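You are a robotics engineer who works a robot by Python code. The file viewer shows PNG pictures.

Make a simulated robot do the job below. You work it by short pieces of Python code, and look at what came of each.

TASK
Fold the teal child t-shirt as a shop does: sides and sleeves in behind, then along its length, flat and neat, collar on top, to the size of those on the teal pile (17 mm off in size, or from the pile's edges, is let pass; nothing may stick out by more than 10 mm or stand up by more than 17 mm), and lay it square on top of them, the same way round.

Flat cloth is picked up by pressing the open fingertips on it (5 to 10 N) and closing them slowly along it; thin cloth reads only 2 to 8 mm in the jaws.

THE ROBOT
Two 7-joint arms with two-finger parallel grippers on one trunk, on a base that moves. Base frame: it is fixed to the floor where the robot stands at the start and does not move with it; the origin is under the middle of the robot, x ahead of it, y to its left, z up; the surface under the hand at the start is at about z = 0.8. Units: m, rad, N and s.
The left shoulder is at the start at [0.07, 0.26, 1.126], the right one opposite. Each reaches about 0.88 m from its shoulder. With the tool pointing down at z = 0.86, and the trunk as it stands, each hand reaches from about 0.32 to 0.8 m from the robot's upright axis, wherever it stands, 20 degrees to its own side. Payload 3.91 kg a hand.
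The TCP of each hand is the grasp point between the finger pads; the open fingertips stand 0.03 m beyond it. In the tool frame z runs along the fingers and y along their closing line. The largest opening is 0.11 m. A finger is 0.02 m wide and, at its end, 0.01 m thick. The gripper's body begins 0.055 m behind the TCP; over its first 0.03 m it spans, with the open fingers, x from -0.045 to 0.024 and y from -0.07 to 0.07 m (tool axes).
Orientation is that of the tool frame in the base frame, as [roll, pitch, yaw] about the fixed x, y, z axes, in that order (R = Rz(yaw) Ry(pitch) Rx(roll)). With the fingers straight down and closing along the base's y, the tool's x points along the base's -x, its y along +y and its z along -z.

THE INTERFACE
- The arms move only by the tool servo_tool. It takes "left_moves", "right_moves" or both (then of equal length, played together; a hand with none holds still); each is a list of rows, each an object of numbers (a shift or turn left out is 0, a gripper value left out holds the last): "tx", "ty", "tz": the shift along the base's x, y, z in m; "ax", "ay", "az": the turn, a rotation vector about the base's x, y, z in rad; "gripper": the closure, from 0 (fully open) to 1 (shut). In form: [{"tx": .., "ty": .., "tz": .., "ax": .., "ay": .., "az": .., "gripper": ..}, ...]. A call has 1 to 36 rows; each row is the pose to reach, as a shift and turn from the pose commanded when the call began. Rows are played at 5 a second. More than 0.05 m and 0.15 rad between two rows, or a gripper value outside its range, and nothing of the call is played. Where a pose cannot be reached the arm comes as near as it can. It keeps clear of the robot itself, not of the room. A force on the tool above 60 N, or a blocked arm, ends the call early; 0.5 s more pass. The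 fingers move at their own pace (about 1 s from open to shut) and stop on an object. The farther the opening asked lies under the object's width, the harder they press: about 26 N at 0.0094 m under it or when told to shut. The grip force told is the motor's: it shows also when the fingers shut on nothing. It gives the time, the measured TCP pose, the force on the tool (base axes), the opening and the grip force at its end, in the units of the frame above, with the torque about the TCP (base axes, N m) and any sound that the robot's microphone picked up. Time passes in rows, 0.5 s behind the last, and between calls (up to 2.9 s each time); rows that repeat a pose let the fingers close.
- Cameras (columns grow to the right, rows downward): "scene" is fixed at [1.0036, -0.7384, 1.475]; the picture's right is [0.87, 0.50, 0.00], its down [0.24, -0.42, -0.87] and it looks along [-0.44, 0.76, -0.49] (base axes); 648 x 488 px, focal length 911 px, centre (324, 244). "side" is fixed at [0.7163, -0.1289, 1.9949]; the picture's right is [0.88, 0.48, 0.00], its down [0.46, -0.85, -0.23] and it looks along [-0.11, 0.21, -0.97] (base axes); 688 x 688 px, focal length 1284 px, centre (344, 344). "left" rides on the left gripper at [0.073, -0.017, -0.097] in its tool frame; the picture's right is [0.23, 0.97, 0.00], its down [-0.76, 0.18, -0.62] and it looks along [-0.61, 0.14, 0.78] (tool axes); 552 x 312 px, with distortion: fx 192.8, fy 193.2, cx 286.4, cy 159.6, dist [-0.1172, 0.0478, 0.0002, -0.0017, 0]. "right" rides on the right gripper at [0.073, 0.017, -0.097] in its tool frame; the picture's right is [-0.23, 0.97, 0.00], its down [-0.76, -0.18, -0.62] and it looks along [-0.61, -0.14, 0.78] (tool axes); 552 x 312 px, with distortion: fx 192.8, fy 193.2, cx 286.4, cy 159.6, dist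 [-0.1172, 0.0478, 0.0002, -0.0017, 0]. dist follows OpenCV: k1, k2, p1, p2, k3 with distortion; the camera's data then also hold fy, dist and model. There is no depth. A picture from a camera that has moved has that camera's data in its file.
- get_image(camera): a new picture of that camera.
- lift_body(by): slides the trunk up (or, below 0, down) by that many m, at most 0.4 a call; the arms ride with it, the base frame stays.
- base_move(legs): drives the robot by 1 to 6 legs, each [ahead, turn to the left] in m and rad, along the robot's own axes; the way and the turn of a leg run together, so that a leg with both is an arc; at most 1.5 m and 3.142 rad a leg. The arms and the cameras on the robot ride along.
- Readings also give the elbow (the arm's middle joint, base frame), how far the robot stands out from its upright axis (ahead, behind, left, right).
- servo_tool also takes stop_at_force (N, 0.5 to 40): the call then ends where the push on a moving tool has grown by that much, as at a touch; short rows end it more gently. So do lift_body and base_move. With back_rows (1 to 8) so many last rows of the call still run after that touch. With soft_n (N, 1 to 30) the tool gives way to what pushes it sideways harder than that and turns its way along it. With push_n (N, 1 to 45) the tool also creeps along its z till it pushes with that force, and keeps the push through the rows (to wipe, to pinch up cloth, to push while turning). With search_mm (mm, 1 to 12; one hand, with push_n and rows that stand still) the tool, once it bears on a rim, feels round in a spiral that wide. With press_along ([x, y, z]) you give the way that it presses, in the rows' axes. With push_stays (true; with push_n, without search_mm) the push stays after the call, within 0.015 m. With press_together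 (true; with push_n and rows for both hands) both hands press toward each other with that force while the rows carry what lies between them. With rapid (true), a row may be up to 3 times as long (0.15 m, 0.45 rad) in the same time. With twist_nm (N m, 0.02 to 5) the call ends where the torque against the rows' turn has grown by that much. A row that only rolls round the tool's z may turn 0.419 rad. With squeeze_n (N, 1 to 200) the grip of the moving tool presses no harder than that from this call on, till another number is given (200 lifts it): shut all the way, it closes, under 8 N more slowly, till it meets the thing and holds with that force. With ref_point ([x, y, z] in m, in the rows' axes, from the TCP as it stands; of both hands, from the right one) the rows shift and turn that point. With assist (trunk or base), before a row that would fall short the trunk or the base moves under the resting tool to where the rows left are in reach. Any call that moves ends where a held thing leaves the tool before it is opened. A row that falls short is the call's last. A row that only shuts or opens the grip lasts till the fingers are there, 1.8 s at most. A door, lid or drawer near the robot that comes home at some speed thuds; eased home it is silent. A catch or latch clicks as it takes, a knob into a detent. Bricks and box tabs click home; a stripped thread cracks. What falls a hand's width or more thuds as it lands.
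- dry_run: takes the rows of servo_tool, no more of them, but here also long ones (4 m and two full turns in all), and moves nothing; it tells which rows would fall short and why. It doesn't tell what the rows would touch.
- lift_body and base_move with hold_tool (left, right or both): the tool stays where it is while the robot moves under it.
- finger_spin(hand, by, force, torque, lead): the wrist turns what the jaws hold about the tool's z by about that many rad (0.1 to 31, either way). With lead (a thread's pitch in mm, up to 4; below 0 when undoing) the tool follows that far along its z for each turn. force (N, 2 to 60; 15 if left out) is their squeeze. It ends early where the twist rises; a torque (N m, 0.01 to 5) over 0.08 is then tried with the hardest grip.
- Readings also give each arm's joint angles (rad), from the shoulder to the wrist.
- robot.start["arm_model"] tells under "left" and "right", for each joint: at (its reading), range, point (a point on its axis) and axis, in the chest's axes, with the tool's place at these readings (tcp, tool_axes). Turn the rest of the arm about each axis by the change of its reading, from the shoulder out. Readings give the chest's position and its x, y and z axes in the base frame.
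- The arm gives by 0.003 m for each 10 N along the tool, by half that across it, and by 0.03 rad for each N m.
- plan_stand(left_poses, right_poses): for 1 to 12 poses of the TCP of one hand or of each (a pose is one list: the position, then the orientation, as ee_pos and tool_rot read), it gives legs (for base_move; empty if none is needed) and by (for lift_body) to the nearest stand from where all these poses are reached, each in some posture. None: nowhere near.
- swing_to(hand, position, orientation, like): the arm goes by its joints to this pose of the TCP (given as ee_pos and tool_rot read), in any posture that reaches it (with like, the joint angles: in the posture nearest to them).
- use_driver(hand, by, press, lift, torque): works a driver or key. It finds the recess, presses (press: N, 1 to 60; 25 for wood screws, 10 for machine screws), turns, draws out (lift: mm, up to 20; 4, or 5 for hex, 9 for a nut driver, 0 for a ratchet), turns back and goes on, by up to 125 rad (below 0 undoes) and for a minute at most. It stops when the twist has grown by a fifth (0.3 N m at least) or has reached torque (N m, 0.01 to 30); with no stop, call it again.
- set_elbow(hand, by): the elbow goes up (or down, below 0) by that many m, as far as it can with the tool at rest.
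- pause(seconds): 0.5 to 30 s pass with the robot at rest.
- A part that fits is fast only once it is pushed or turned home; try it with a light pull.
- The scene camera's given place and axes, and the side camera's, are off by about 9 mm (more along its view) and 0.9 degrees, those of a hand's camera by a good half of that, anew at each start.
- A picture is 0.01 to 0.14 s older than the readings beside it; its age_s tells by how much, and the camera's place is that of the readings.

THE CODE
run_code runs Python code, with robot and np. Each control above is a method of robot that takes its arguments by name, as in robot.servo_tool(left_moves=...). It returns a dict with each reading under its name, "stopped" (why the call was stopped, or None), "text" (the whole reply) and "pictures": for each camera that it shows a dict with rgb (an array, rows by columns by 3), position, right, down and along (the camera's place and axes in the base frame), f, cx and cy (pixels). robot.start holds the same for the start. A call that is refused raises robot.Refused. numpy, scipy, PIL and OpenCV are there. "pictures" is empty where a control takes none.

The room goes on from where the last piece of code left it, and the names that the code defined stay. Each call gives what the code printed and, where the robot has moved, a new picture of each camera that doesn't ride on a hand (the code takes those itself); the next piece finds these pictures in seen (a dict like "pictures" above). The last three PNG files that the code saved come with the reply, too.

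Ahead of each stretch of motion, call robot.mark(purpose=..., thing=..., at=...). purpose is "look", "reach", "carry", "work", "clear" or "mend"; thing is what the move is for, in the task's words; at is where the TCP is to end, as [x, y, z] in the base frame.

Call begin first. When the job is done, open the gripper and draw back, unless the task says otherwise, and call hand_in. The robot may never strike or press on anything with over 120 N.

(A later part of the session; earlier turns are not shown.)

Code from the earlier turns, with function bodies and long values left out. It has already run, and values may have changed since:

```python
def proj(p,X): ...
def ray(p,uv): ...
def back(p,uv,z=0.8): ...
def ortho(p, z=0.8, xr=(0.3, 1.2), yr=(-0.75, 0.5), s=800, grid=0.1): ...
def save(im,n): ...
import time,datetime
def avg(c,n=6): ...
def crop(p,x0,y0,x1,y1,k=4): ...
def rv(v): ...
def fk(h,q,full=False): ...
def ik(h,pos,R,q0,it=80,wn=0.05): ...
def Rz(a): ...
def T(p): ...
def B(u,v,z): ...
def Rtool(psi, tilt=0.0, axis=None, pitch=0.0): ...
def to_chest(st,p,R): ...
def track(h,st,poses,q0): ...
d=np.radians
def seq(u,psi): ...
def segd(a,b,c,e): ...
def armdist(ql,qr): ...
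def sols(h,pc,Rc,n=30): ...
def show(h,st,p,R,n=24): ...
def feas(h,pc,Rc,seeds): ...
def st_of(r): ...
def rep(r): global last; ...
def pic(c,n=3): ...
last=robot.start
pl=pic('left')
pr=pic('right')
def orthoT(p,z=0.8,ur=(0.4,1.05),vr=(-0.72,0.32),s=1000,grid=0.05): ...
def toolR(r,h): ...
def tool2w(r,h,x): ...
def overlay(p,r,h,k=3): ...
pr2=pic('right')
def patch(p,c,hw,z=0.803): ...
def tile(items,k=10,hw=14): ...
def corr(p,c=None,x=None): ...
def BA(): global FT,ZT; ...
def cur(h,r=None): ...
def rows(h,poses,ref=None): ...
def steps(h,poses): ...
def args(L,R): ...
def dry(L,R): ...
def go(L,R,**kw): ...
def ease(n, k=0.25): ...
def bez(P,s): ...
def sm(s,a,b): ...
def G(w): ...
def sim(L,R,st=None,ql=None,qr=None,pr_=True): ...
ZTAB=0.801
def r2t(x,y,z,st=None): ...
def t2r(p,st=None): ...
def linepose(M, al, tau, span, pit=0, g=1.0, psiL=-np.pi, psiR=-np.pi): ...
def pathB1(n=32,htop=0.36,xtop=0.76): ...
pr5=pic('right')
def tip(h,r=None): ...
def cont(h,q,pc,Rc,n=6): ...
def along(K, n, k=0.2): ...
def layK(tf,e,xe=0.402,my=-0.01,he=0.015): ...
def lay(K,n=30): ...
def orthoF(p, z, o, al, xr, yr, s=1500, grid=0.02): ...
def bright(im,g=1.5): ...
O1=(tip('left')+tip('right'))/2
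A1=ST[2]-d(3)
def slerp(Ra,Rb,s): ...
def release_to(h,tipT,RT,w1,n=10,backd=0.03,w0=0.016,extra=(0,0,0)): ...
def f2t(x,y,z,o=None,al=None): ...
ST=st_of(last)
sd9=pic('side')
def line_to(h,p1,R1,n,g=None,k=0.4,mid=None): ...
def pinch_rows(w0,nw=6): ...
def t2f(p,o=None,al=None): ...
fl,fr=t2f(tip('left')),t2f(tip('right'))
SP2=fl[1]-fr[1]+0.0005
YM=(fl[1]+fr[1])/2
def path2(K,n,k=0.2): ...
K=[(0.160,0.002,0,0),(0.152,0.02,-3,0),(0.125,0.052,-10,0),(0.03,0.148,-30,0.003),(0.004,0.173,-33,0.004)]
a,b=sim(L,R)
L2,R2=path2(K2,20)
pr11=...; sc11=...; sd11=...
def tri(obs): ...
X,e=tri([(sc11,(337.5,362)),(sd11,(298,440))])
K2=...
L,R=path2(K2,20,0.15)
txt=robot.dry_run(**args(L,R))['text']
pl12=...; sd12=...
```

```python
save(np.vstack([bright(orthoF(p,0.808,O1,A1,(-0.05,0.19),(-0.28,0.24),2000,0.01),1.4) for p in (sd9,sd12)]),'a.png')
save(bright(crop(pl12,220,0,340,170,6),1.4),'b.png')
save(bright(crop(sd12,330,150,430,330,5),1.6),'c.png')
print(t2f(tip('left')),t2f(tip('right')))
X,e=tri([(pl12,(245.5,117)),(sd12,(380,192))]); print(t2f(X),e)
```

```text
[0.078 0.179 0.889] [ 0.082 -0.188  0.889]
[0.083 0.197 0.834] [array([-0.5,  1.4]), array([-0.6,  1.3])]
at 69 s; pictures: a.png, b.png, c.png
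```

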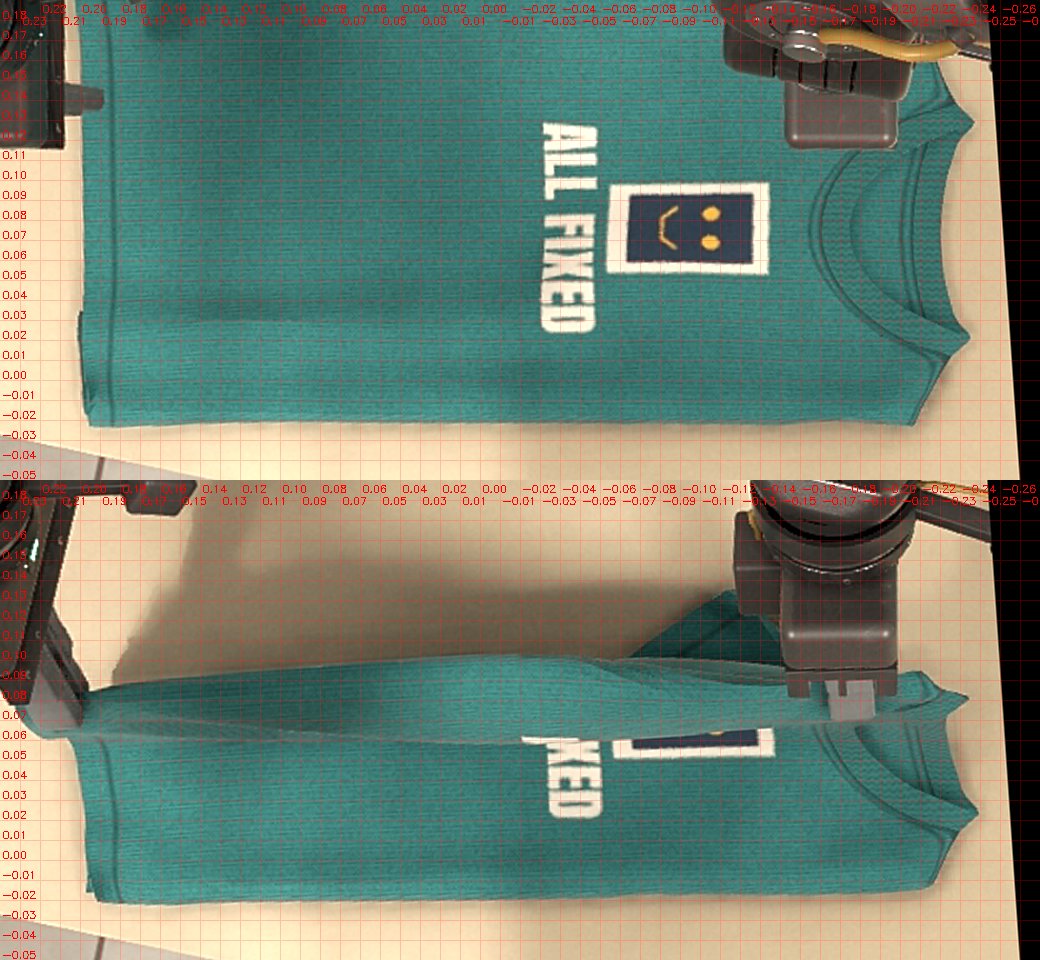

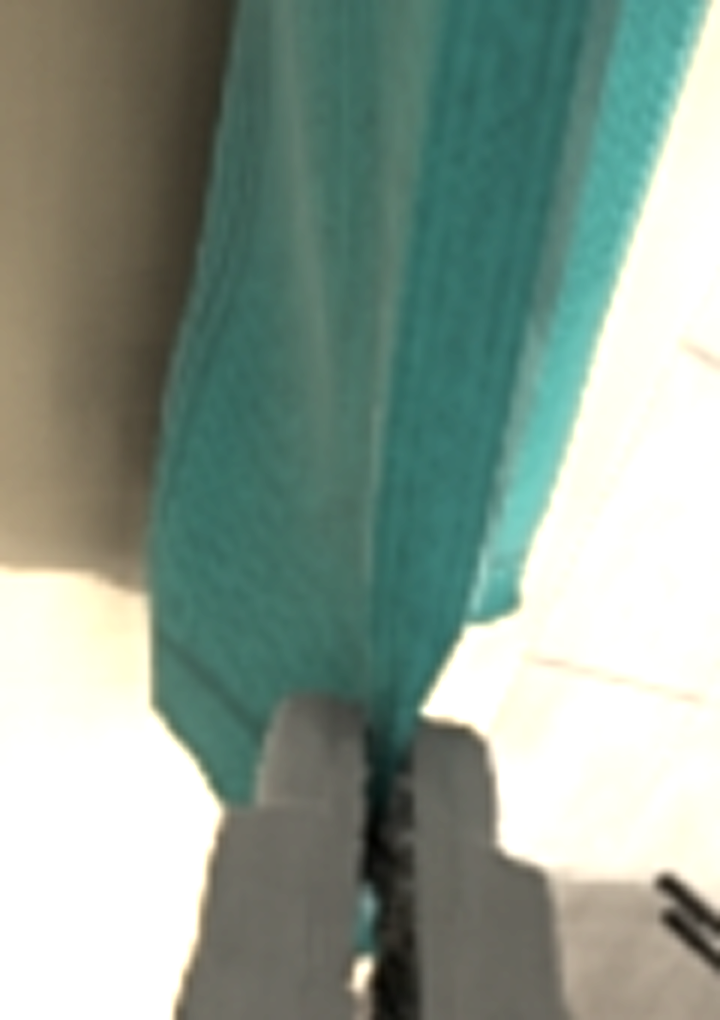

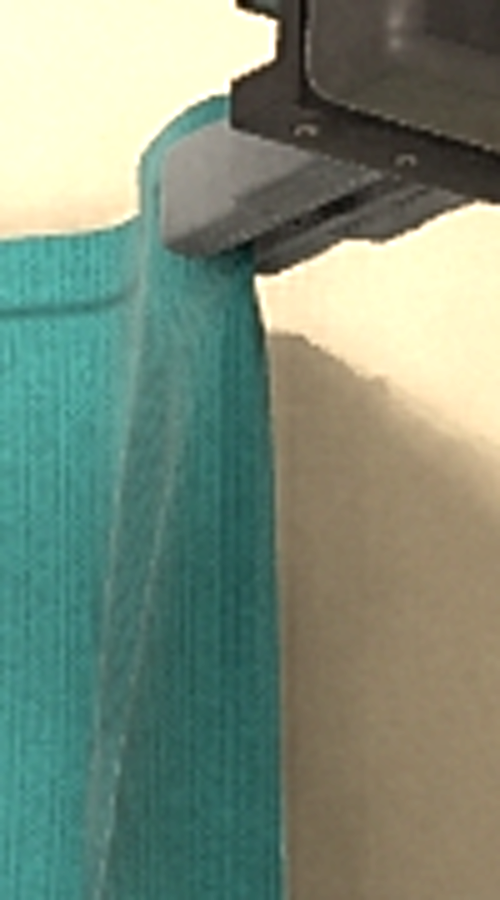

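```python
K2=[(0.08,0.088,-33,0.005),(0.094,0.061,-33,0.005),(0.107,0.051,-33,0.005),(0.127,0.042,-33,0.005),(0.143,0.025,-33,0.004),(0.151,0.015,-33,0.004)]
L,R=path2(K2,12,0.25)
txt=robot.dry_run(**args(L,R))['text']; print(txt,steps('left',L),steps('right',R))
if 'every row is in reach' in txt:
    r=go(L,R)
    pl13=pic('left');pr13=pic('right');sd13=pic('side');sc13=pic('scene')
    save(np.vstack([crop(pl13,0,0,552,220,2),crop(pr13,0,0,552,220,2)]),'b.png')
    save(bright(crop(sc13,250,250,520,488,4),1.4),'c.png')
    save(bright(orthoF(sd13,0.808,O1,A1,(-0.05,0.21),(-0.28,0.24),2000,0.01),1.4),'a.png')
```

```text
every row is in reach (np.float64(0.011304911167901175), 0.006183820707684009) (np.float64(0.01113469465554378), 0.0025751991145831063)
t=71.6 stopped=None stand [ 0.28  -0.142  0.207  1.35 ]
  left T [0.673 0.135 0.841] rot [2.567, -0.002, -1.142] F [0.3, -0.3, -0.3] w 0.0039 g 8.7 q [ 1.3   0.16 -2.23  1.07 -1.15  0.55 -2.2 ]
  right T [ 0.753 -0.223  0.842] rot [2.573, 0.0, -1.141] F [0.3, 0.8, -0.9] w 0.0039 g 25.9 q [ 1.28  0.12 -2.2   1.02 -1.19  0.54  0.92]
at 72 s; pictures: scene, side, b.png, c.png, a.png
```

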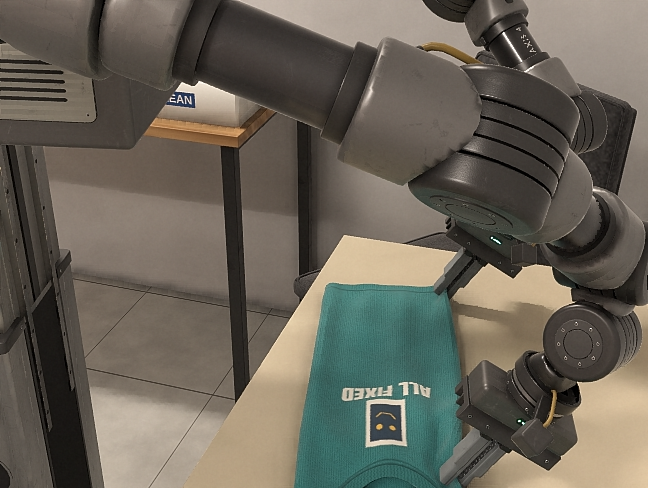

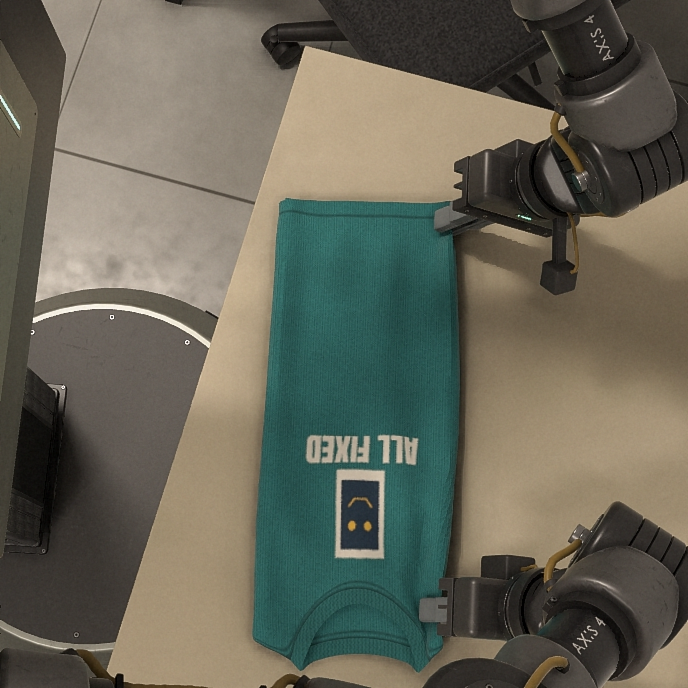

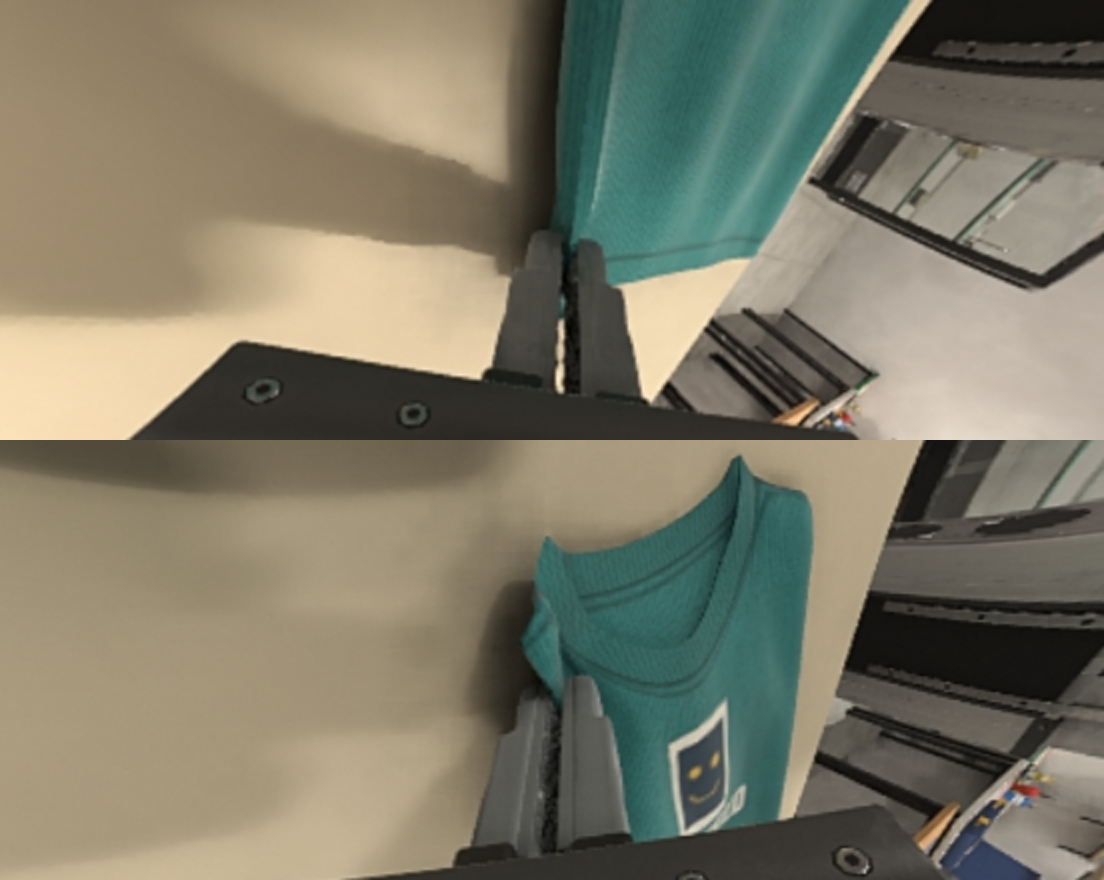

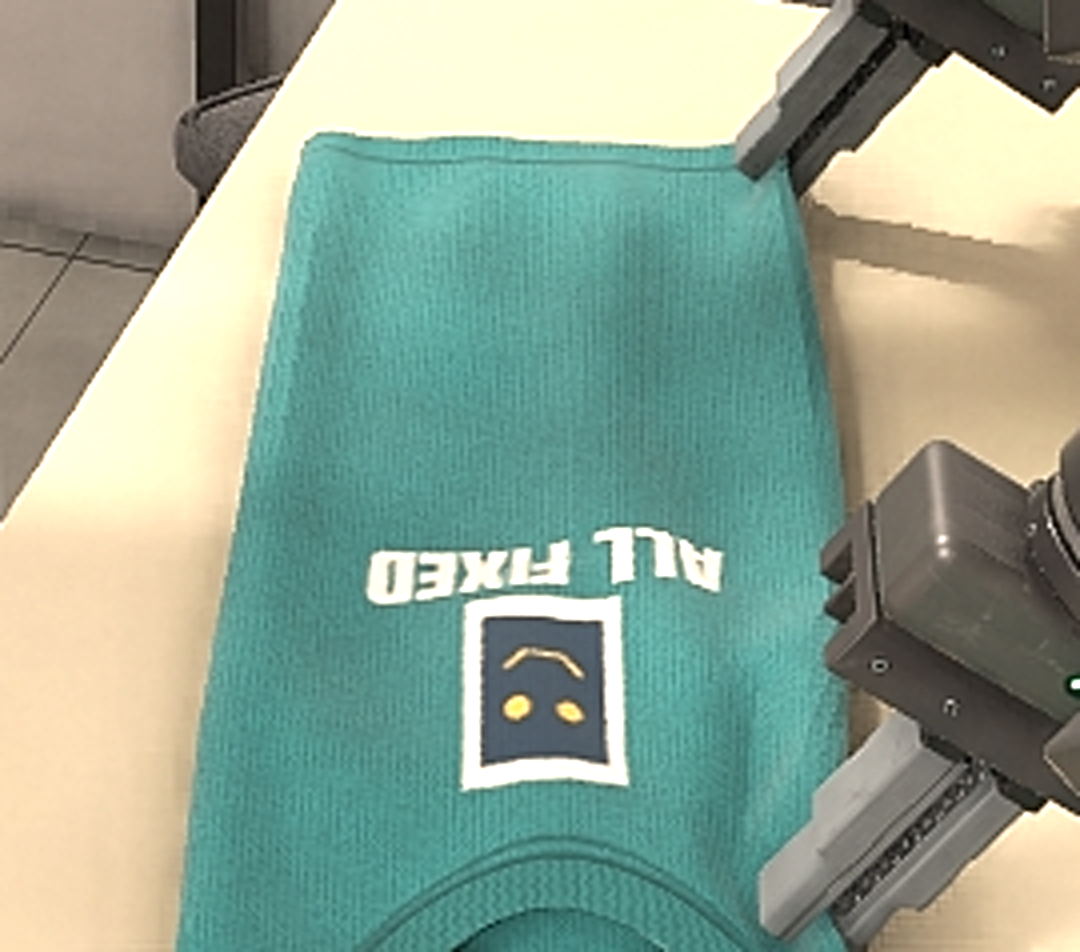

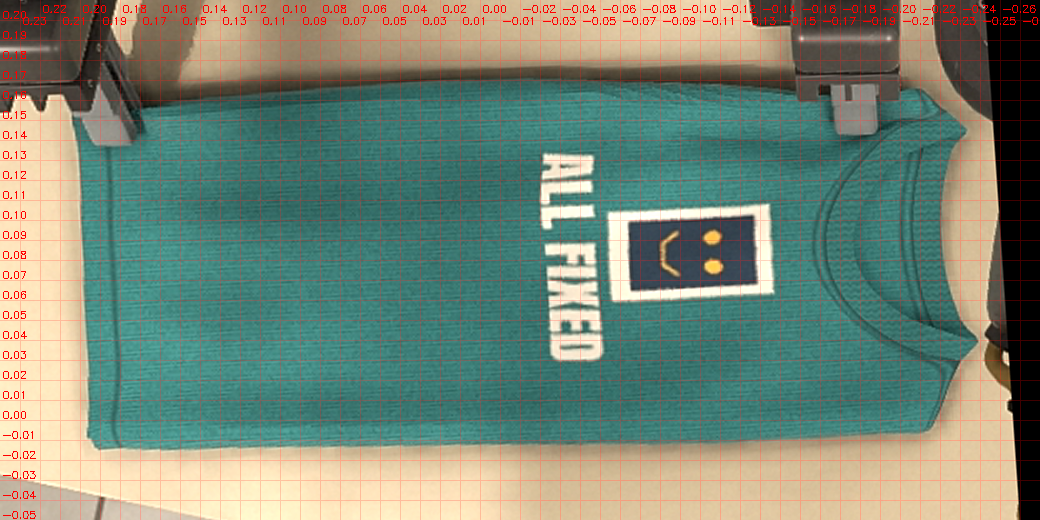

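```python
save(bright(crop(pr,435,35,552,175,7),1.3),'a.png')
save(bright(crop(pr2,85,90,230,190,8),1.3),'b.png')
save(bright(crop(pr5,400,15,552,200,6),1.3),'c.png')
print(tri([(pl,(217.6,128.9)),(pr2,(93.8,126.3))]),tri([(pl,(254.3,163.3)),(pr2,(120.3,165.8))]))
```

```text
(array([ 0.754, -0.558,  0.852]), [array([-0.4, -0.1]), array([0.4, 0.2])]) (array([ 0.847, -0.55 ,  0.859]), [array([0.1, 0. ]), array([-0.1, -0.1])])
at 72 s; pictures: a.png, b.png, c.png
```

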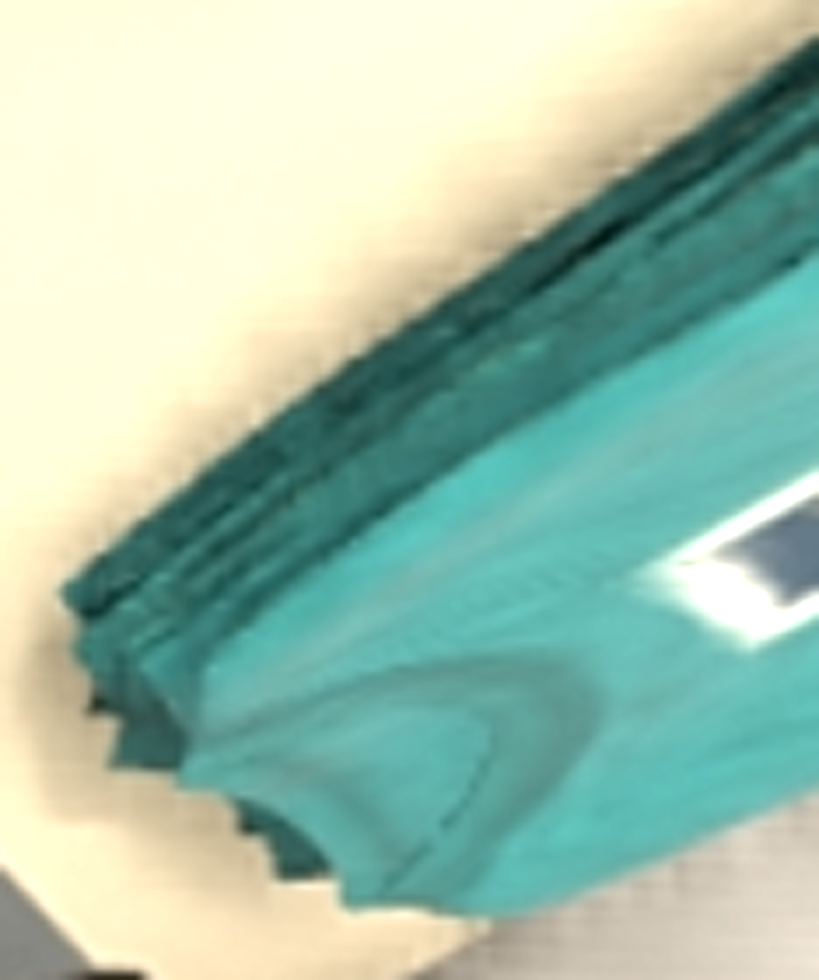

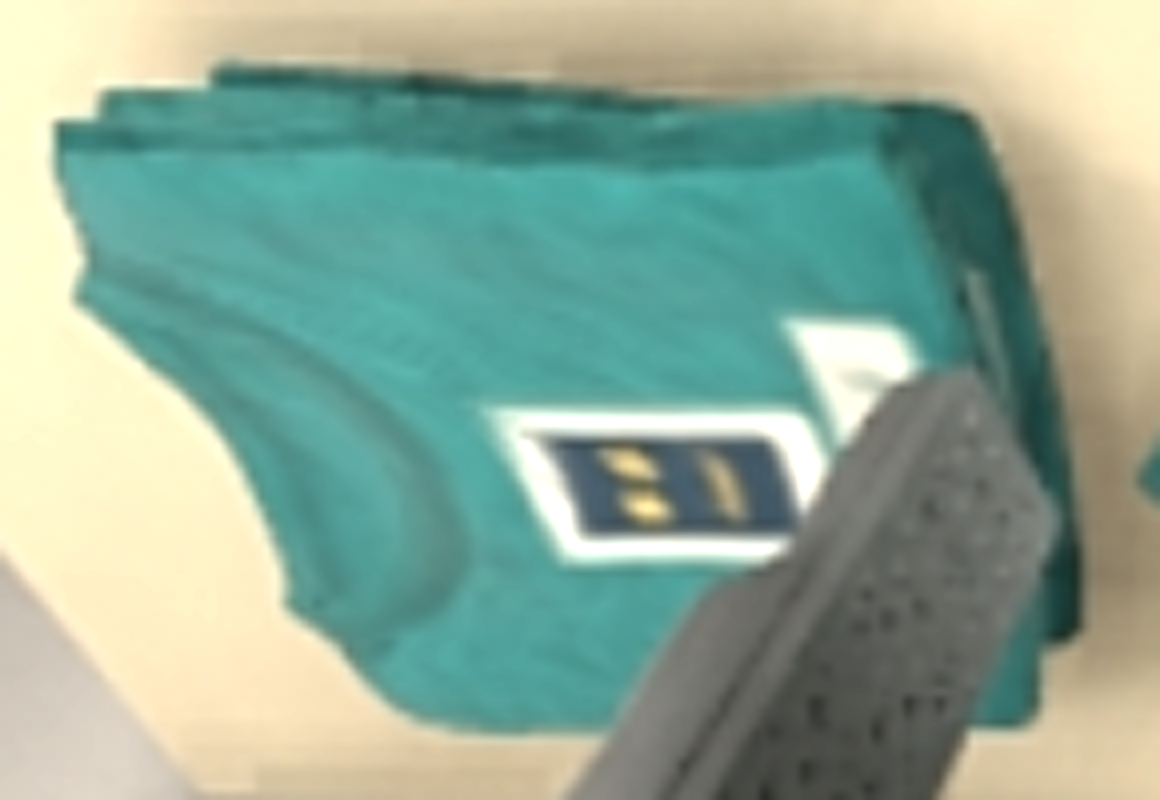

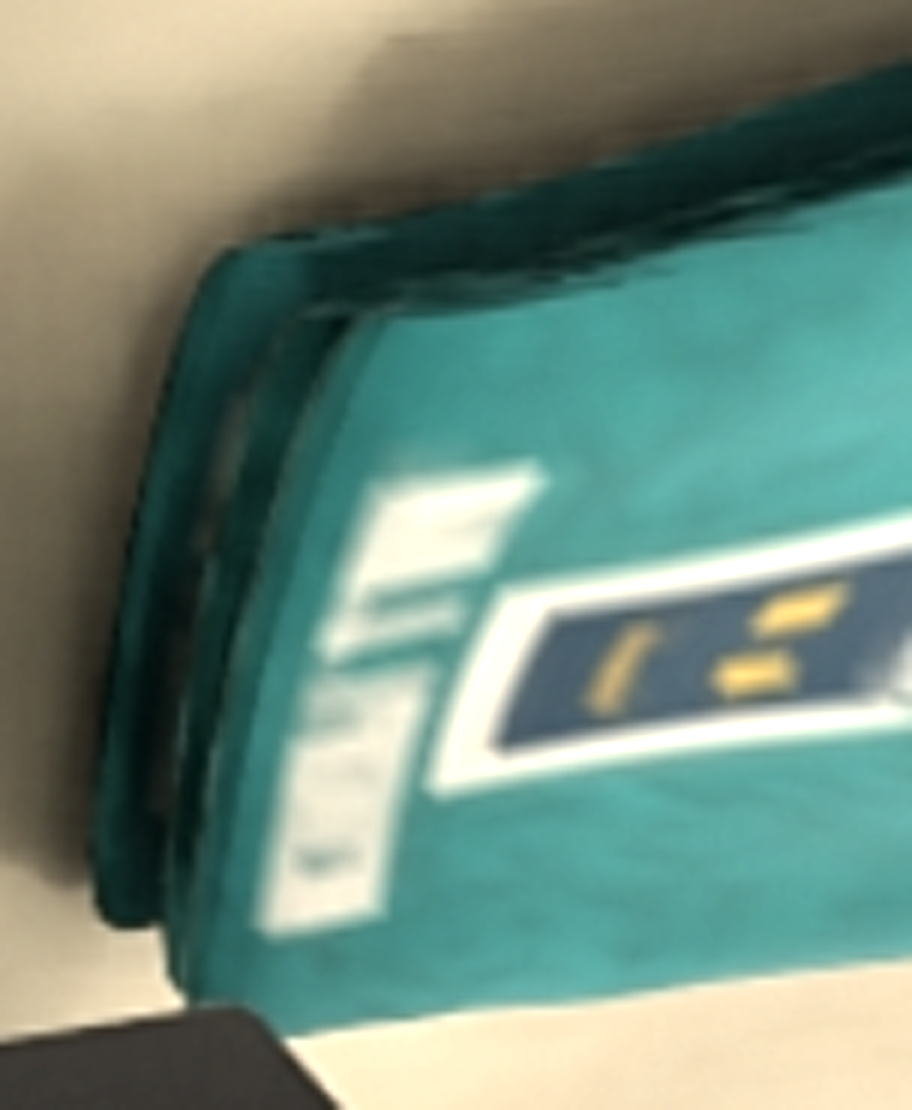

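```python
def pairpose(M,al,tau,span,spl,g=1.0):
    # al: direction near(right hand)->far(left hand); tau>0 leans to the line's left side; spl: hands lean apart; cameras on the far side
    e=np.array([np.cos(al),np.sin(al),0]); out=[]
    for sg in (1,-1):
        R=Rz(al)@Rtool(-np.pi,-tau,pitch=sg*spl[0 if sg>0 else 1]); out.append((M+sg*e*span/2-R[:,2]*0.03,R,g))
    return out
def split(o): return [a for a,b in o],[b for a,b in o]
SPL=(d(5),d(7)); SP3=0.146; A3=A1+d(1.2)
M3=f2t(0.08,-0.02,ZTAB+0.004)
def tr2(st,o,ql,qr,n=6):
    out=[]
    for (l,r_) in o:
        ql,e1,a1=cont('left',np.array(ql),*to_chest(st,l[0],l[1]),n); qr,e2,a2=cont('right',np.array(qr),*to_chest(st,r_[0],r_[1]),n)
        out.append((ql,qr)); print('   err %.3f %.3f dist %.3f'%(e1,e2,armdist(ql,qr)),ql.round(2),qr.round(2))
    return ql,qr
print('pinch',t2r(M3))
ql,qr=tr2(ST,[pairpose(M3+[0,0,0.05],A3,0,SP3,SPL),pairpose(M3,A3,0,SP3,SPL),pairpose(f2t(0.12,-0.08,ZTAB+0.15),A3,d(5),SP3,SPL),pairpose(f2t(0.17,-0.1,ZTAB+0.29),A3,d(15),SP3,SPL)],last['left_joint angles'],last['right_joint angles'],10)
for stF in [(0.30,-0.15,d(-22),1.35),(0.33,-0.16,d(-22),1.35),(0.32,-0.15,d(-30),1.35),(0.28,-0.142,d(-22),1.35),(0.28,-0.142,d(-15),1.35)]:
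    print(stF)
    tr2(stF,[pairpose(np.array([0.8,-0.58,1.07]),0,d(30),SP3,SPL),pairpose(np.array([0.8,-0.47,1.0]),0,d(30),SP3,SPL),pairpose(np.array([0.8,-0.355,0.875]),0,d(33),SP3,SPL),pairpose(np.array([0.8,-0.32,0.92]),0,d(20),SP3,SPL)],ql,qr)
```

```text
pinch [ 0.357 -0.01   0.805]
   err 0.000 0.000 dist 0.152 [ 1.27 -0.05 -1.86  1.38 -1.25 -0.16 -0.11] [ 1.29 -0.21 -2.16  1.99 -1.27 -0.56  0.64]
   err 0.000 0.000 dist 0.152 [ 1.19 -0.09 -1.94  1.24 -1.15 -0.17 -0.21] [ 1.13 -0.15 -2.14  1.83 -1.26 -0.66  0.45]
   err 0.000 0.000 dist 0.152 [ 1.49 -0.14 -1.87  1.33 -1.2   0.09 -0.07] [ 1.62 -0.13 -2.12  2.24 -1.24 -0.33  0.74]
   err 0.000 0.000 dist 0.152 [ 1.76 -0.07 -1.81  1.34 -1.1   0.35 -0.07] [ 2.06 -0.1  -2.01  2.23 -1.19  0.17  0.62]
(0.3, -0.15, np.float64(-0.3839724354387525), 1.35)
   err 0.042 0.000 dist 0.189 [ 1.53 -0.39 -2.56  0.22 -0.12  0.98  0.62] [ 1.97  0.13 -2.32  1.86 -1.27 -0.09 -0.36]
   err 0.000 0.000 dist 0.152 [ 1.57 -0.04 -2.04  0.98 -0.62  0.36  0.03] [ 1.79 -0.13 -2.28  1.76 -1.32 -0.09 -0.14]
   err 0.000 0.018 dist 0.151 [ 1.28  0.27 -1.9   1.18 -0.56  0.13 -0.27] [ 1.36 -0.39 -2.27  1.23 -1.46 -0.23 -0.2 ]
   err 0.000 0.000 dist 0.152 [ 1.39  0.26 -1.81  1.25 -0.92  0.08 -0.2 ] [ 1.53 -0.33 -2.14  1.49 -1.35 -0.16 -0.12]
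(0.33, -0.16, np.float64(-0.3839724354387525), 1.35)
   err 0.009 0.000 dist 0.160 [ 1.61 -0.39 -2.09  0.46 -0.75  0.64  0.03] [ 1.99  0.13 -2.32  2.   -1.28 -0.11 -0.24]
   err 0.000 0.000 dist 0.152 [ 1.48  0.04 -1.77  1.12 -0.83  0.14 -0.08] [ 1.81 -0.16 -2.28  1.89 -1.31 -0.1  -0.  ]
   err 0.000 0.024 dist 0.152 [ 1.21  0.33 -1.75  1.32 -0.66 -0.01 -0.32] [ 1.38 -0.39 -2.29  1.36 -1.46 -0.21 -0.06]
   err 0.000 0.000 dist 0.152 [ 1.34  0.32 -1.71  1.4  -0.99 -0.05 -0.17] [ 1.55 -0.35 -2.15  1.6  -1.35 -0.16  0.01]
(0.32, -0.15, np.float64(-0.5235987755982988), 1.35)
   err 0.000 0.000 dist 0.152 [ 1.6  -0.14 -1.82  0.7  -0.9   0.36 -0.07] [ 1.96 -0.   -2.28  1.78 -1.25 -0.07 -0.43]
   err 0.000 0.000 dist 0.152 [ 1.45  0.24 -1.69  1.26 -0.87  0.04 -0.06] [ 1.78 -0.26 -2.24  1.69 -1.33 -0.09 -0.21]
   err 0.000 0.067 dist 0.162 [ 1.17  0.51 -1.69  1.43 -0.65 -0.08 -0.3 ] [ 1.31 -0.39 -2.23  1.15 -1.46 -0.31 -0.29]
   err 0.000 0.012 dist 0.151 [ 1.31  0.5  -1.66  1.51 -0.99 -0.1  -0.12] [ 1.44 -0.39 -2.02  1.38 -1.46 -0.25 -0.25]
(0.28, -0.142, np.float64(-0.3839724354387525), 1.35)
   err 0.041 0.000 dist 0.174 [ 1.5  -0.39 -2.56  0.13 -0.03  1.04  0.7 ] [ 1.95  0.13 -2.31  1.77 -1.26 -0.07 -0.44]
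   err 0.000 0.000 dist 0.152 [ 1.48 -0.1  -1.83  0.72 -0.85  0.36 -0.24] [ 1.78 -0.12 -2.27  1.67 -1.32 -0.09 -0.23]
   err 0.000 0.013 dist 0.151 [ 1.22  0.23 -1.73  1.02 -0.7   0.15 -0.43] [ 1.35 -0.39 -2.25  1.13 -1.46 -0.25 -0.31]
   err 0.000 0.000 dist 0.152 [ 1.35  0.22 -1.71  1.1  -1.    0.09 -0.33] [ 1.52 -0.32 -2.12  1.4  -1.35 -0.15 -0.22]
(0.28, -0.142, np.float64(-0.2617993877991494), 1.35)
   err 0.129 0.000 dist 0.240 [ 1.48 -0.39 -2.56  0.09 -0.02  1.04  0.7 ] [ 1.98  0.28 -2.35  1.91 -1.3  -0.11 -0.34]
   err 0.000 0.000 dist 0.151 [ 1.5  -0.37 -2.3   0.46 -0.49  0.74  0.06] [ 1.8   0.   -2.3   1.82 -1.32 -0.11 -0.1 ]
   err 0.000 0.000 dist 0.152 [ 1.29 -0.   -1.98  0.81 -0.57  0.36 -0.34] [ 1.42 -0.32 -2.33  1.33 -1.41 -0.17 -0.11]
   err 0.000 0.000 dist 0.152 [ 1.4  -0.01 -1.88  0.88 -0.93  0.27 -0.35] [ 1.56 -0.2  -2.17  1.56 -1.31 -0.15 -0.06]
at 72 s; pictures: none, as the robot has not moved
```

```python
qsL=np.array([1.45,0.1,-1.8,1.1,-0.85,0.2,-0.1]); qsR=np.array([1.7,-0.1,-2.2,1.6,-1.2,0,-0.2])
def ok(h,st,pose,q):
    q,e,a=cont(h,q,*to_chest(st,pose[0],pose[1]),2); return e<0.0007 and a<0.004
t0=time.time()
for zc in (1.2,1.28):
  for (u,v) in [(0.30,-0.15),(0.33,-0.16),(0.33,-0.22)]:
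    for ph in (-10,-16,-22):
        st=(u,v,d(ph),zc)
        vs=next((x for x in np.arange(-0.66,-0.5,0.02) if ok('left',st,pairpose(np.array([0.8,x,1.05]),0,d(38),SP3,SPL)[0],qsL)),None)
        ve=next((x for x in np.arange(-0.27,-0.42,-0.02) if ok('right',st,pairpose(np.array([0.8,x,0.875]),0,d(33),SP3,SPL)[1],qsR)),None)
        print(zc,u,v,ph,'start limit',None if vs is None else round(vs,2),'end limit',None if ve is None else round(ve,2))
print(time.time()-t0)
```

```text
1.2 0.3 -0.15 -10 start limit None end limit -0.29
1.2 0.3 -0.15 -16 start limit -0.52 end limit -0.35
1.2 0.3 -0.15 -22 start limit -0.58 end limit -0.39
1.2 0.33 -0.16 -10 start limit -0.52 end limit -0.31
1.2 0.33 -0.16 -16 start limit -0.56 end limit -0.35
1.2 0.33 -0.16 -22 start limit -0.6 end limit -0.39
1.2 0.33 -0.22 -10 start limit -0.58 end limit -0.37
1.2 0.33 -0.22 -16 start limit -0.62 end limit -0.41
1.2 0.33 -0.22 -22 start limit -0.66 end limit None
1.28 0.3 -0.15 -10 start limit None end limit -0.31
1.28 0.3 -0.15 -16 start limit -0.52 end limit -0.35
1.28 0.3 -0.15 -22 start limit -0.58 end limit -0.39
1.28 0.33 -0.16 -10 start limit -0.52 end limit -0.33
1.28 0.33 -0.16 -16 start limit -0.56 end limit -0.35
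1.28 0.33 -0.16 -22 start limit -0.6 end limit -0.39
1.28 0.33 -0.22 -10 start limit -0.58 end limit -0.39
1.28 0.33 -0.22 -16 start limit -0.62 end limit -0.41
1.28 0.33 -0.22 -22 start limit -0.66 end limit None
2.506716251373291
at 72 s; pictures: none, as the robot has not moved
```

```python
for zc in (1.25,1.35):
  for (u,v) in [(0.32,-0.15),(0.34,-0.16),(0.36,-0.16)]:
    for ph in (-14,-18,-22):
        st=(u,v,d(ph),zc)
        vs=next((x for x in np.arange(-0.68,-0.5,0.01) if ok('left',st,pairpose(np.array([0.8,x,1.05]),0,d(55),SP3,SPL)[0],qsL)),None)
        vs2=next((x for x in np.arange(-0.68,-0.5,0.01) if ok('left',st,pairpose(np.array([0.8,x,1.10]),0,d(55),SP3,SPL)[0],qsL)),None)
        ve=next((x for x in np.arange(-0.27,-0.42,-0.01) if ok('right',st,pairpose(np.array([0.8,x,0.875]),0,d(27),SP3,SPL)[1],qsR)),None)
        print(zc,u,v,ph,'start limit',vs and round(vs,2),vs2 and round(vs2,2),'end limit',ve and round(ve,2))
```

```text
1.25 0.32 -0.15 -14 start limit -0.59 -0.59 end limit -0.29
1.25 0.32 -0.15 -18 start limit -0.62 -0.62 end limit -0.32
1.25 0.32 -0.15 -22 start limit -0.65 -0.65 end limit -0.34
1.25 0.34 -0.16 -14 start limit -0.61 -0.61 end limit -0.3
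1.25 0.34 -0.16 -18 start limit -0.64 -0.64 end limit -0.33
1.25 0.34 -0.16 -22 start limit -0.67 -0.67 end limit -0.35
1.25 0.36 -0.16 -14 start limit -0.62 -0.62 end limit -0.31
1.25 0.36 -0.16 -18 start limit -0.65 -0.65 end limit -0.33
1.25 0.36 -0.16 -22 start limit -0.68 -0.68 end limit -0.35
1.35 0.32 -0.15 -14 start limit -0.57 -0.58 end limit -0.29
1.35 0.32 -0.15 -18 start limit -0.6 -0.61 end limit -0.32
1.35 0.32 -0.15 -22 start limit -0.63 -0.64 end limit -0.34
1.35 0.34 -0.16 -14 start limit -0.6 -0.61 end limit -0.3
1.35 0.34 -0.16 -18 start limit -0.62 -0.63 end limit -0.33
1.35 0.34 -0.16 -22 start limit -0.65 -0.66 end limit -0.35
1.35 0.36 -0.16 -14 start limit -0.61 -0.62 end limit -0.31
1.35 0.36 -0.16 -18 start limit -0.64 -0.64 end limit -0.33
1.35 0.36 -0.16 -22 start limit -0.66 -0.67 end limit -0.35
at 72 s; pictures: none, as the robot has not moved
```

```python
Rv=Rz(A1-np.pi/2)@Rtool(-np.pi,d(-20))
L=release_to('left',f2t(0.178,0.17,ZTAB+0.065),Rv,0.04,n=6); R=release_to('right',f2t(0.178,-0.18,ZTAB+0.065),Rv,0.04,n=6)
txt=robot.dry_run(**args(L,R))['text']; print(txt,steps('left',L),steps('right',R))
if 'every row is in reach' in txt:
    robot.mark(purpose='clear',thing='teal child t-shirt, left fold',at=B(*L[-1][0]).tolist())
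    r=go(L,R)
    pl14=pic('left');pr14=pic('right');sd14=pic('side',5);sc14=pic('scene',5)
    save(np.vstack([crop(pl14,0,0,552,220,2),crop(pr14,0,0,552,220,2)]),'b.png')
    save(bright(crop(sc14,250,250,520,488,4),1.4),'c.png')
    save(np.vstack([bright(orthoF(p,0.81,O1,A1,(-0.05,0.21),(-0.28,0.24),2000,0.02),1.4) for p in (sd14,sc14)]),'a.png')
```

```text
every row is in reach (np.float64(0.018168992843231473), 0.08353333311032192) (np.float64(0.017729650214964556), 0.08132549519592257)
t=74.0 stopped=None stand [ 0.28  -0.142  0.207  1.35 ]
  left T [0.698 0.13  0.894] rot [2.794, 0.003, -1.143] F [0.3, 0.0, -0.3] w 0.04 g 0.1 q [ 1.43  0.28 -2.11  1.41 -1.12  0.26 -2.  ]
  right T [ 0.77  -0.213  0.894] rot [2.786, 0.002, -1.15] F [0.3, 0.3, -0.7] w 0.0403 g 0.0 q [ 1.41  0.26 -2.09  1.39 -1.14  0.27  1.14]
at 74 s; pictures: scene, side, b.png, c.png, a.png
```

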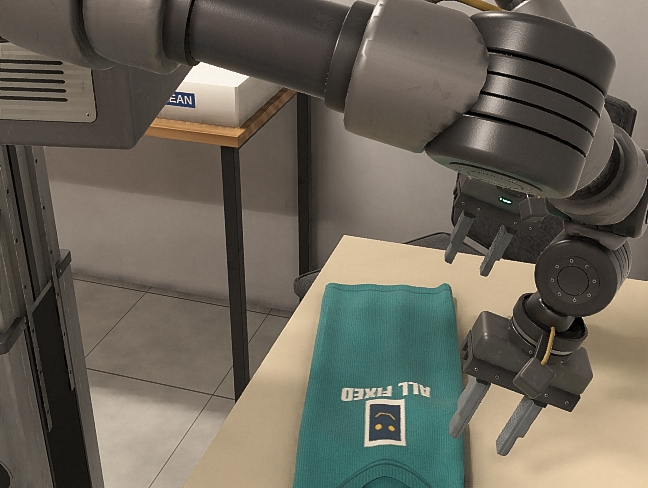

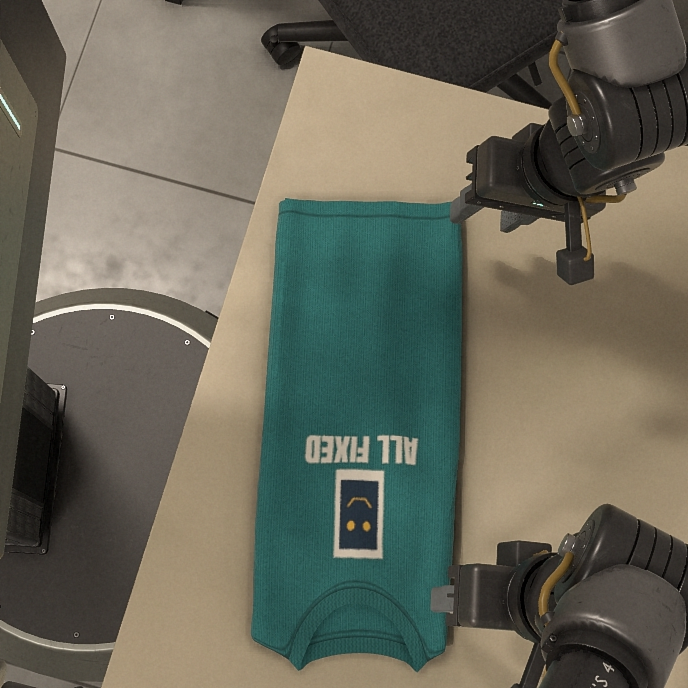

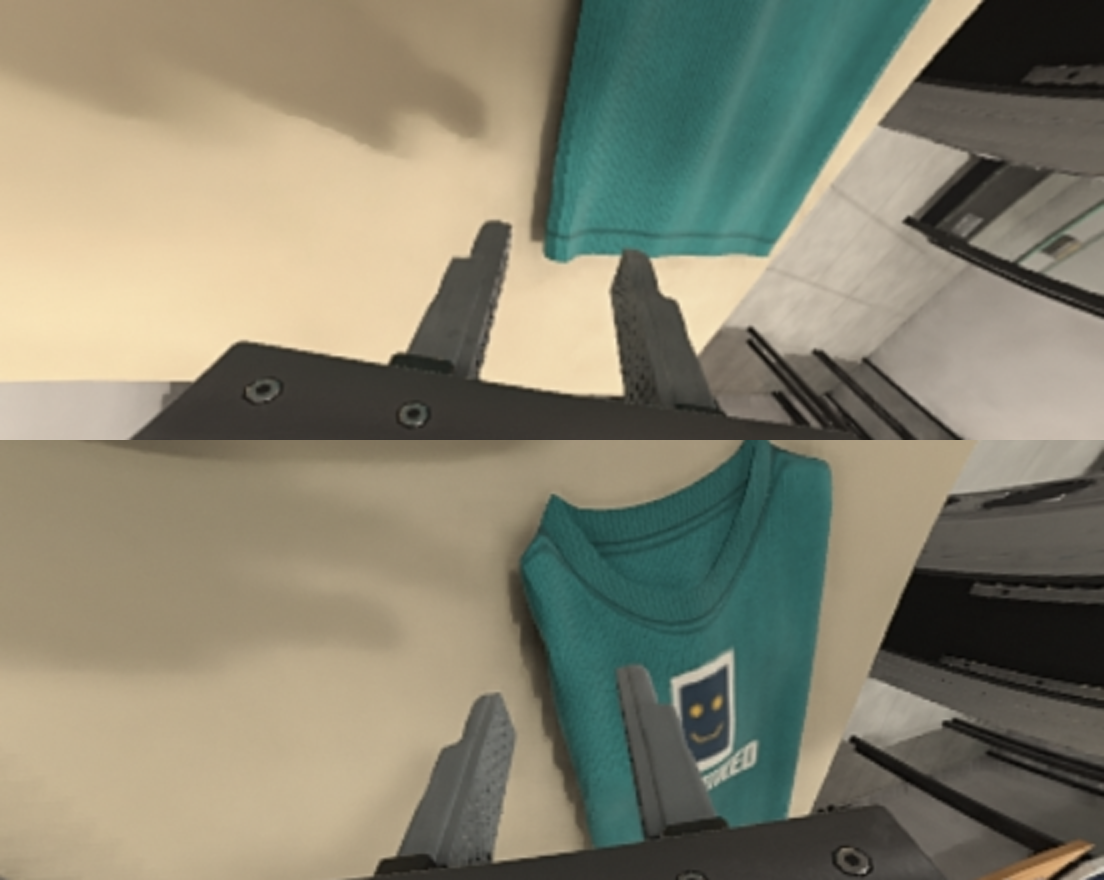

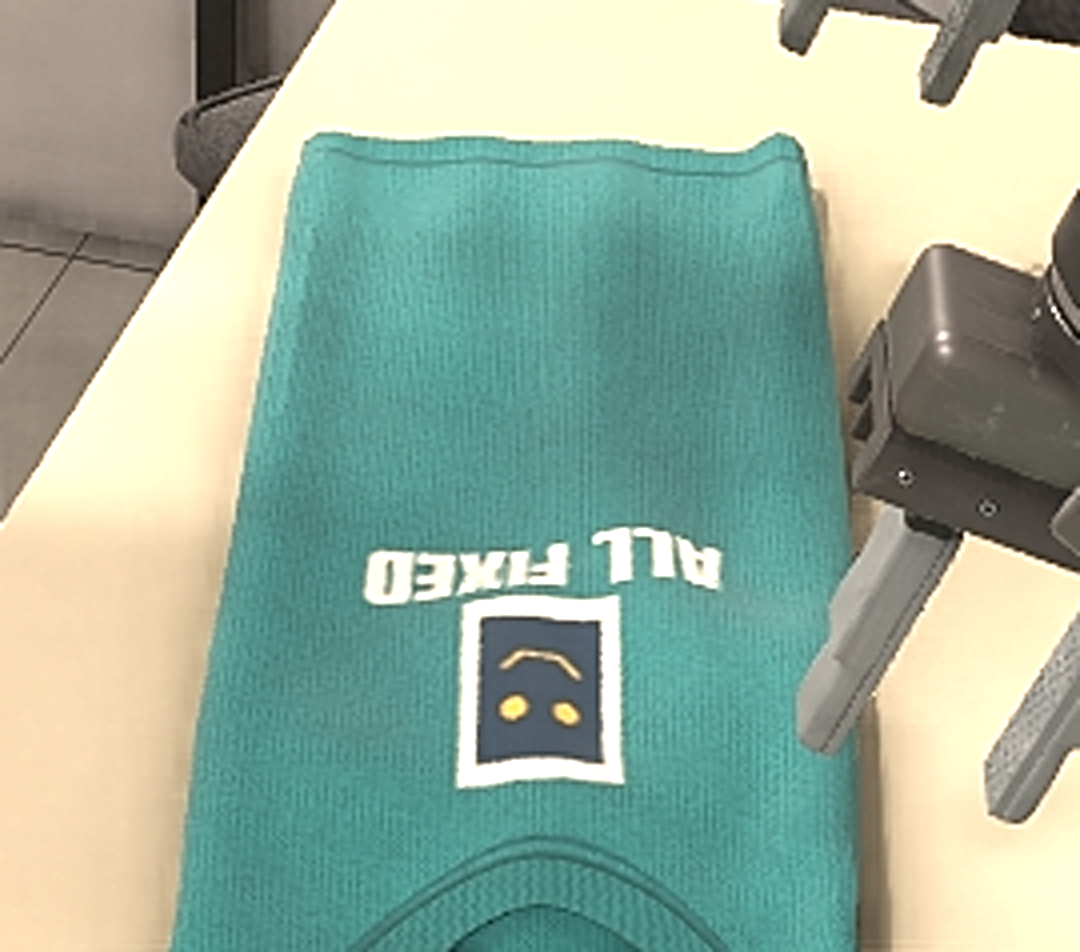

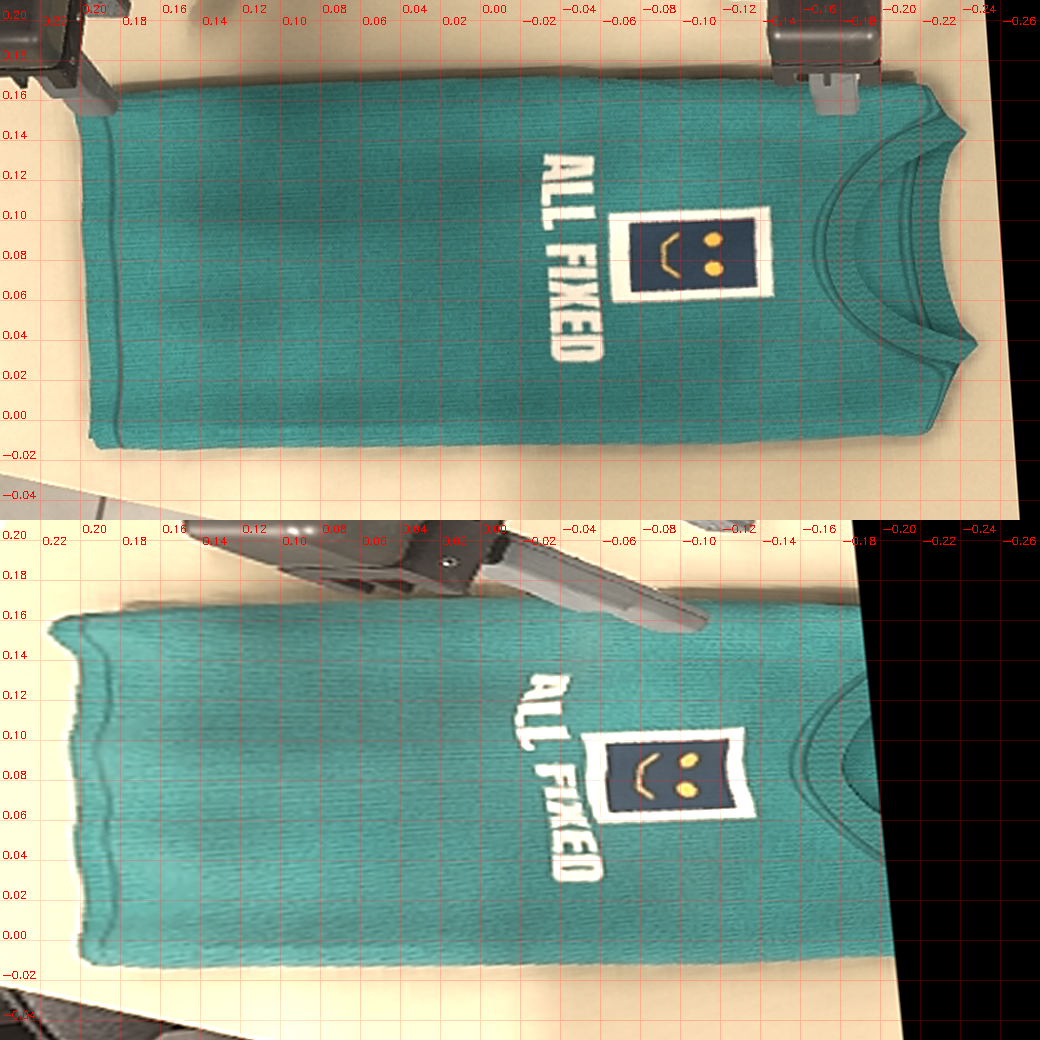

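```python
A3=A1+d(1.3); SP3=0.143
M3=f2t(0.0795,-0.0205,0.826)
tl,trr=pairpose(M3,A3,0,SP3,SPL,G(0.05))
def reach(h,tgt,n,up=0.05,g0=G(0.04)):
    p0,Ra=cur(h); t0=p0+Ra[:,2]*0.03; t1=tgt[0]+tgt[1][:,2]*0.03; o=[]
    for s,s2 in zip(ease(n,0.3),ease(n,0.15)):
        t=bez([t0,t0+(t1-t0)*[0.4,0.4,0]+[0,0,0.01],t1+[0,0,up],t1],s); Rm=slerp(Ra,tgt[1],min(1,s2*1.08))
        o.append((t-Rm[:,2]*0.03,Rm,tgt[2] if s>0.3 else None))
    return o
L=reach('left',tl,16);R=reach('right',trr,16)
txt=robot.dry_run(**args(L,R))['text']; print(txt,steps('left',L),steps('right',R)); _=sim(L,R)
def hand_pts(p,Rm,h):
    sy=-0.017 if h=='left' else 0.017
    box=lambda x,y,z:[(a,b,c) for a in np.linspace(*x,5) for b in np.linspace(*y,7) for c in np.linspace(*z,4)]
    P_=box((-0.024,0.024),(-0.07,0.07),(-0.1,-0.055))+box((-0.047,-0.02),(-0.02,0.02),(-0.105,-0.06))+box((0.065,0.1),(sy-0.018,sy+0.018),(-0.125,-0.09))+[(r_*np.cos(a),r_*np.sin(a),z) for a in np.linspace(0,6.28,16) for r_,z in ((0.042,-0.11),(0.042,-0.13),(0.05,-0.19),(0.05,-0.17))]
    return p+np.array(P_)@Rm.T
print([round(float(np.linalg.norm(hand_pts(a[0],a[1],'left')[:,None]-hand_pts(b[0],b[1],'right')[None],axis=2).min()),3) for a,b in zip(L,R)])
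```

```text
every row is in reach (np.float64(0.02108644421015175), 0.1230754612977063) (np.float64(0.026875186941625627), 0.1266316495158803)
Lerr 0.0 Rerr 0.0 armdist 0.138 q end [ 1.24 -0.08 -1.93  1.31 -1.18 -0.15 -0.14] [ 1.19 -0.17 -2.15  1.9  -1.28 -0.62  0.53]
[0.195, 0.179, 0.159, 0.13, 0.102, 0.073, 0.029, 0.018, 0.005, 0.03, 0.012, 0.027, 0.017, 0.023, 0.023, 0.023]
at 74 s; pictures: scene, side
```

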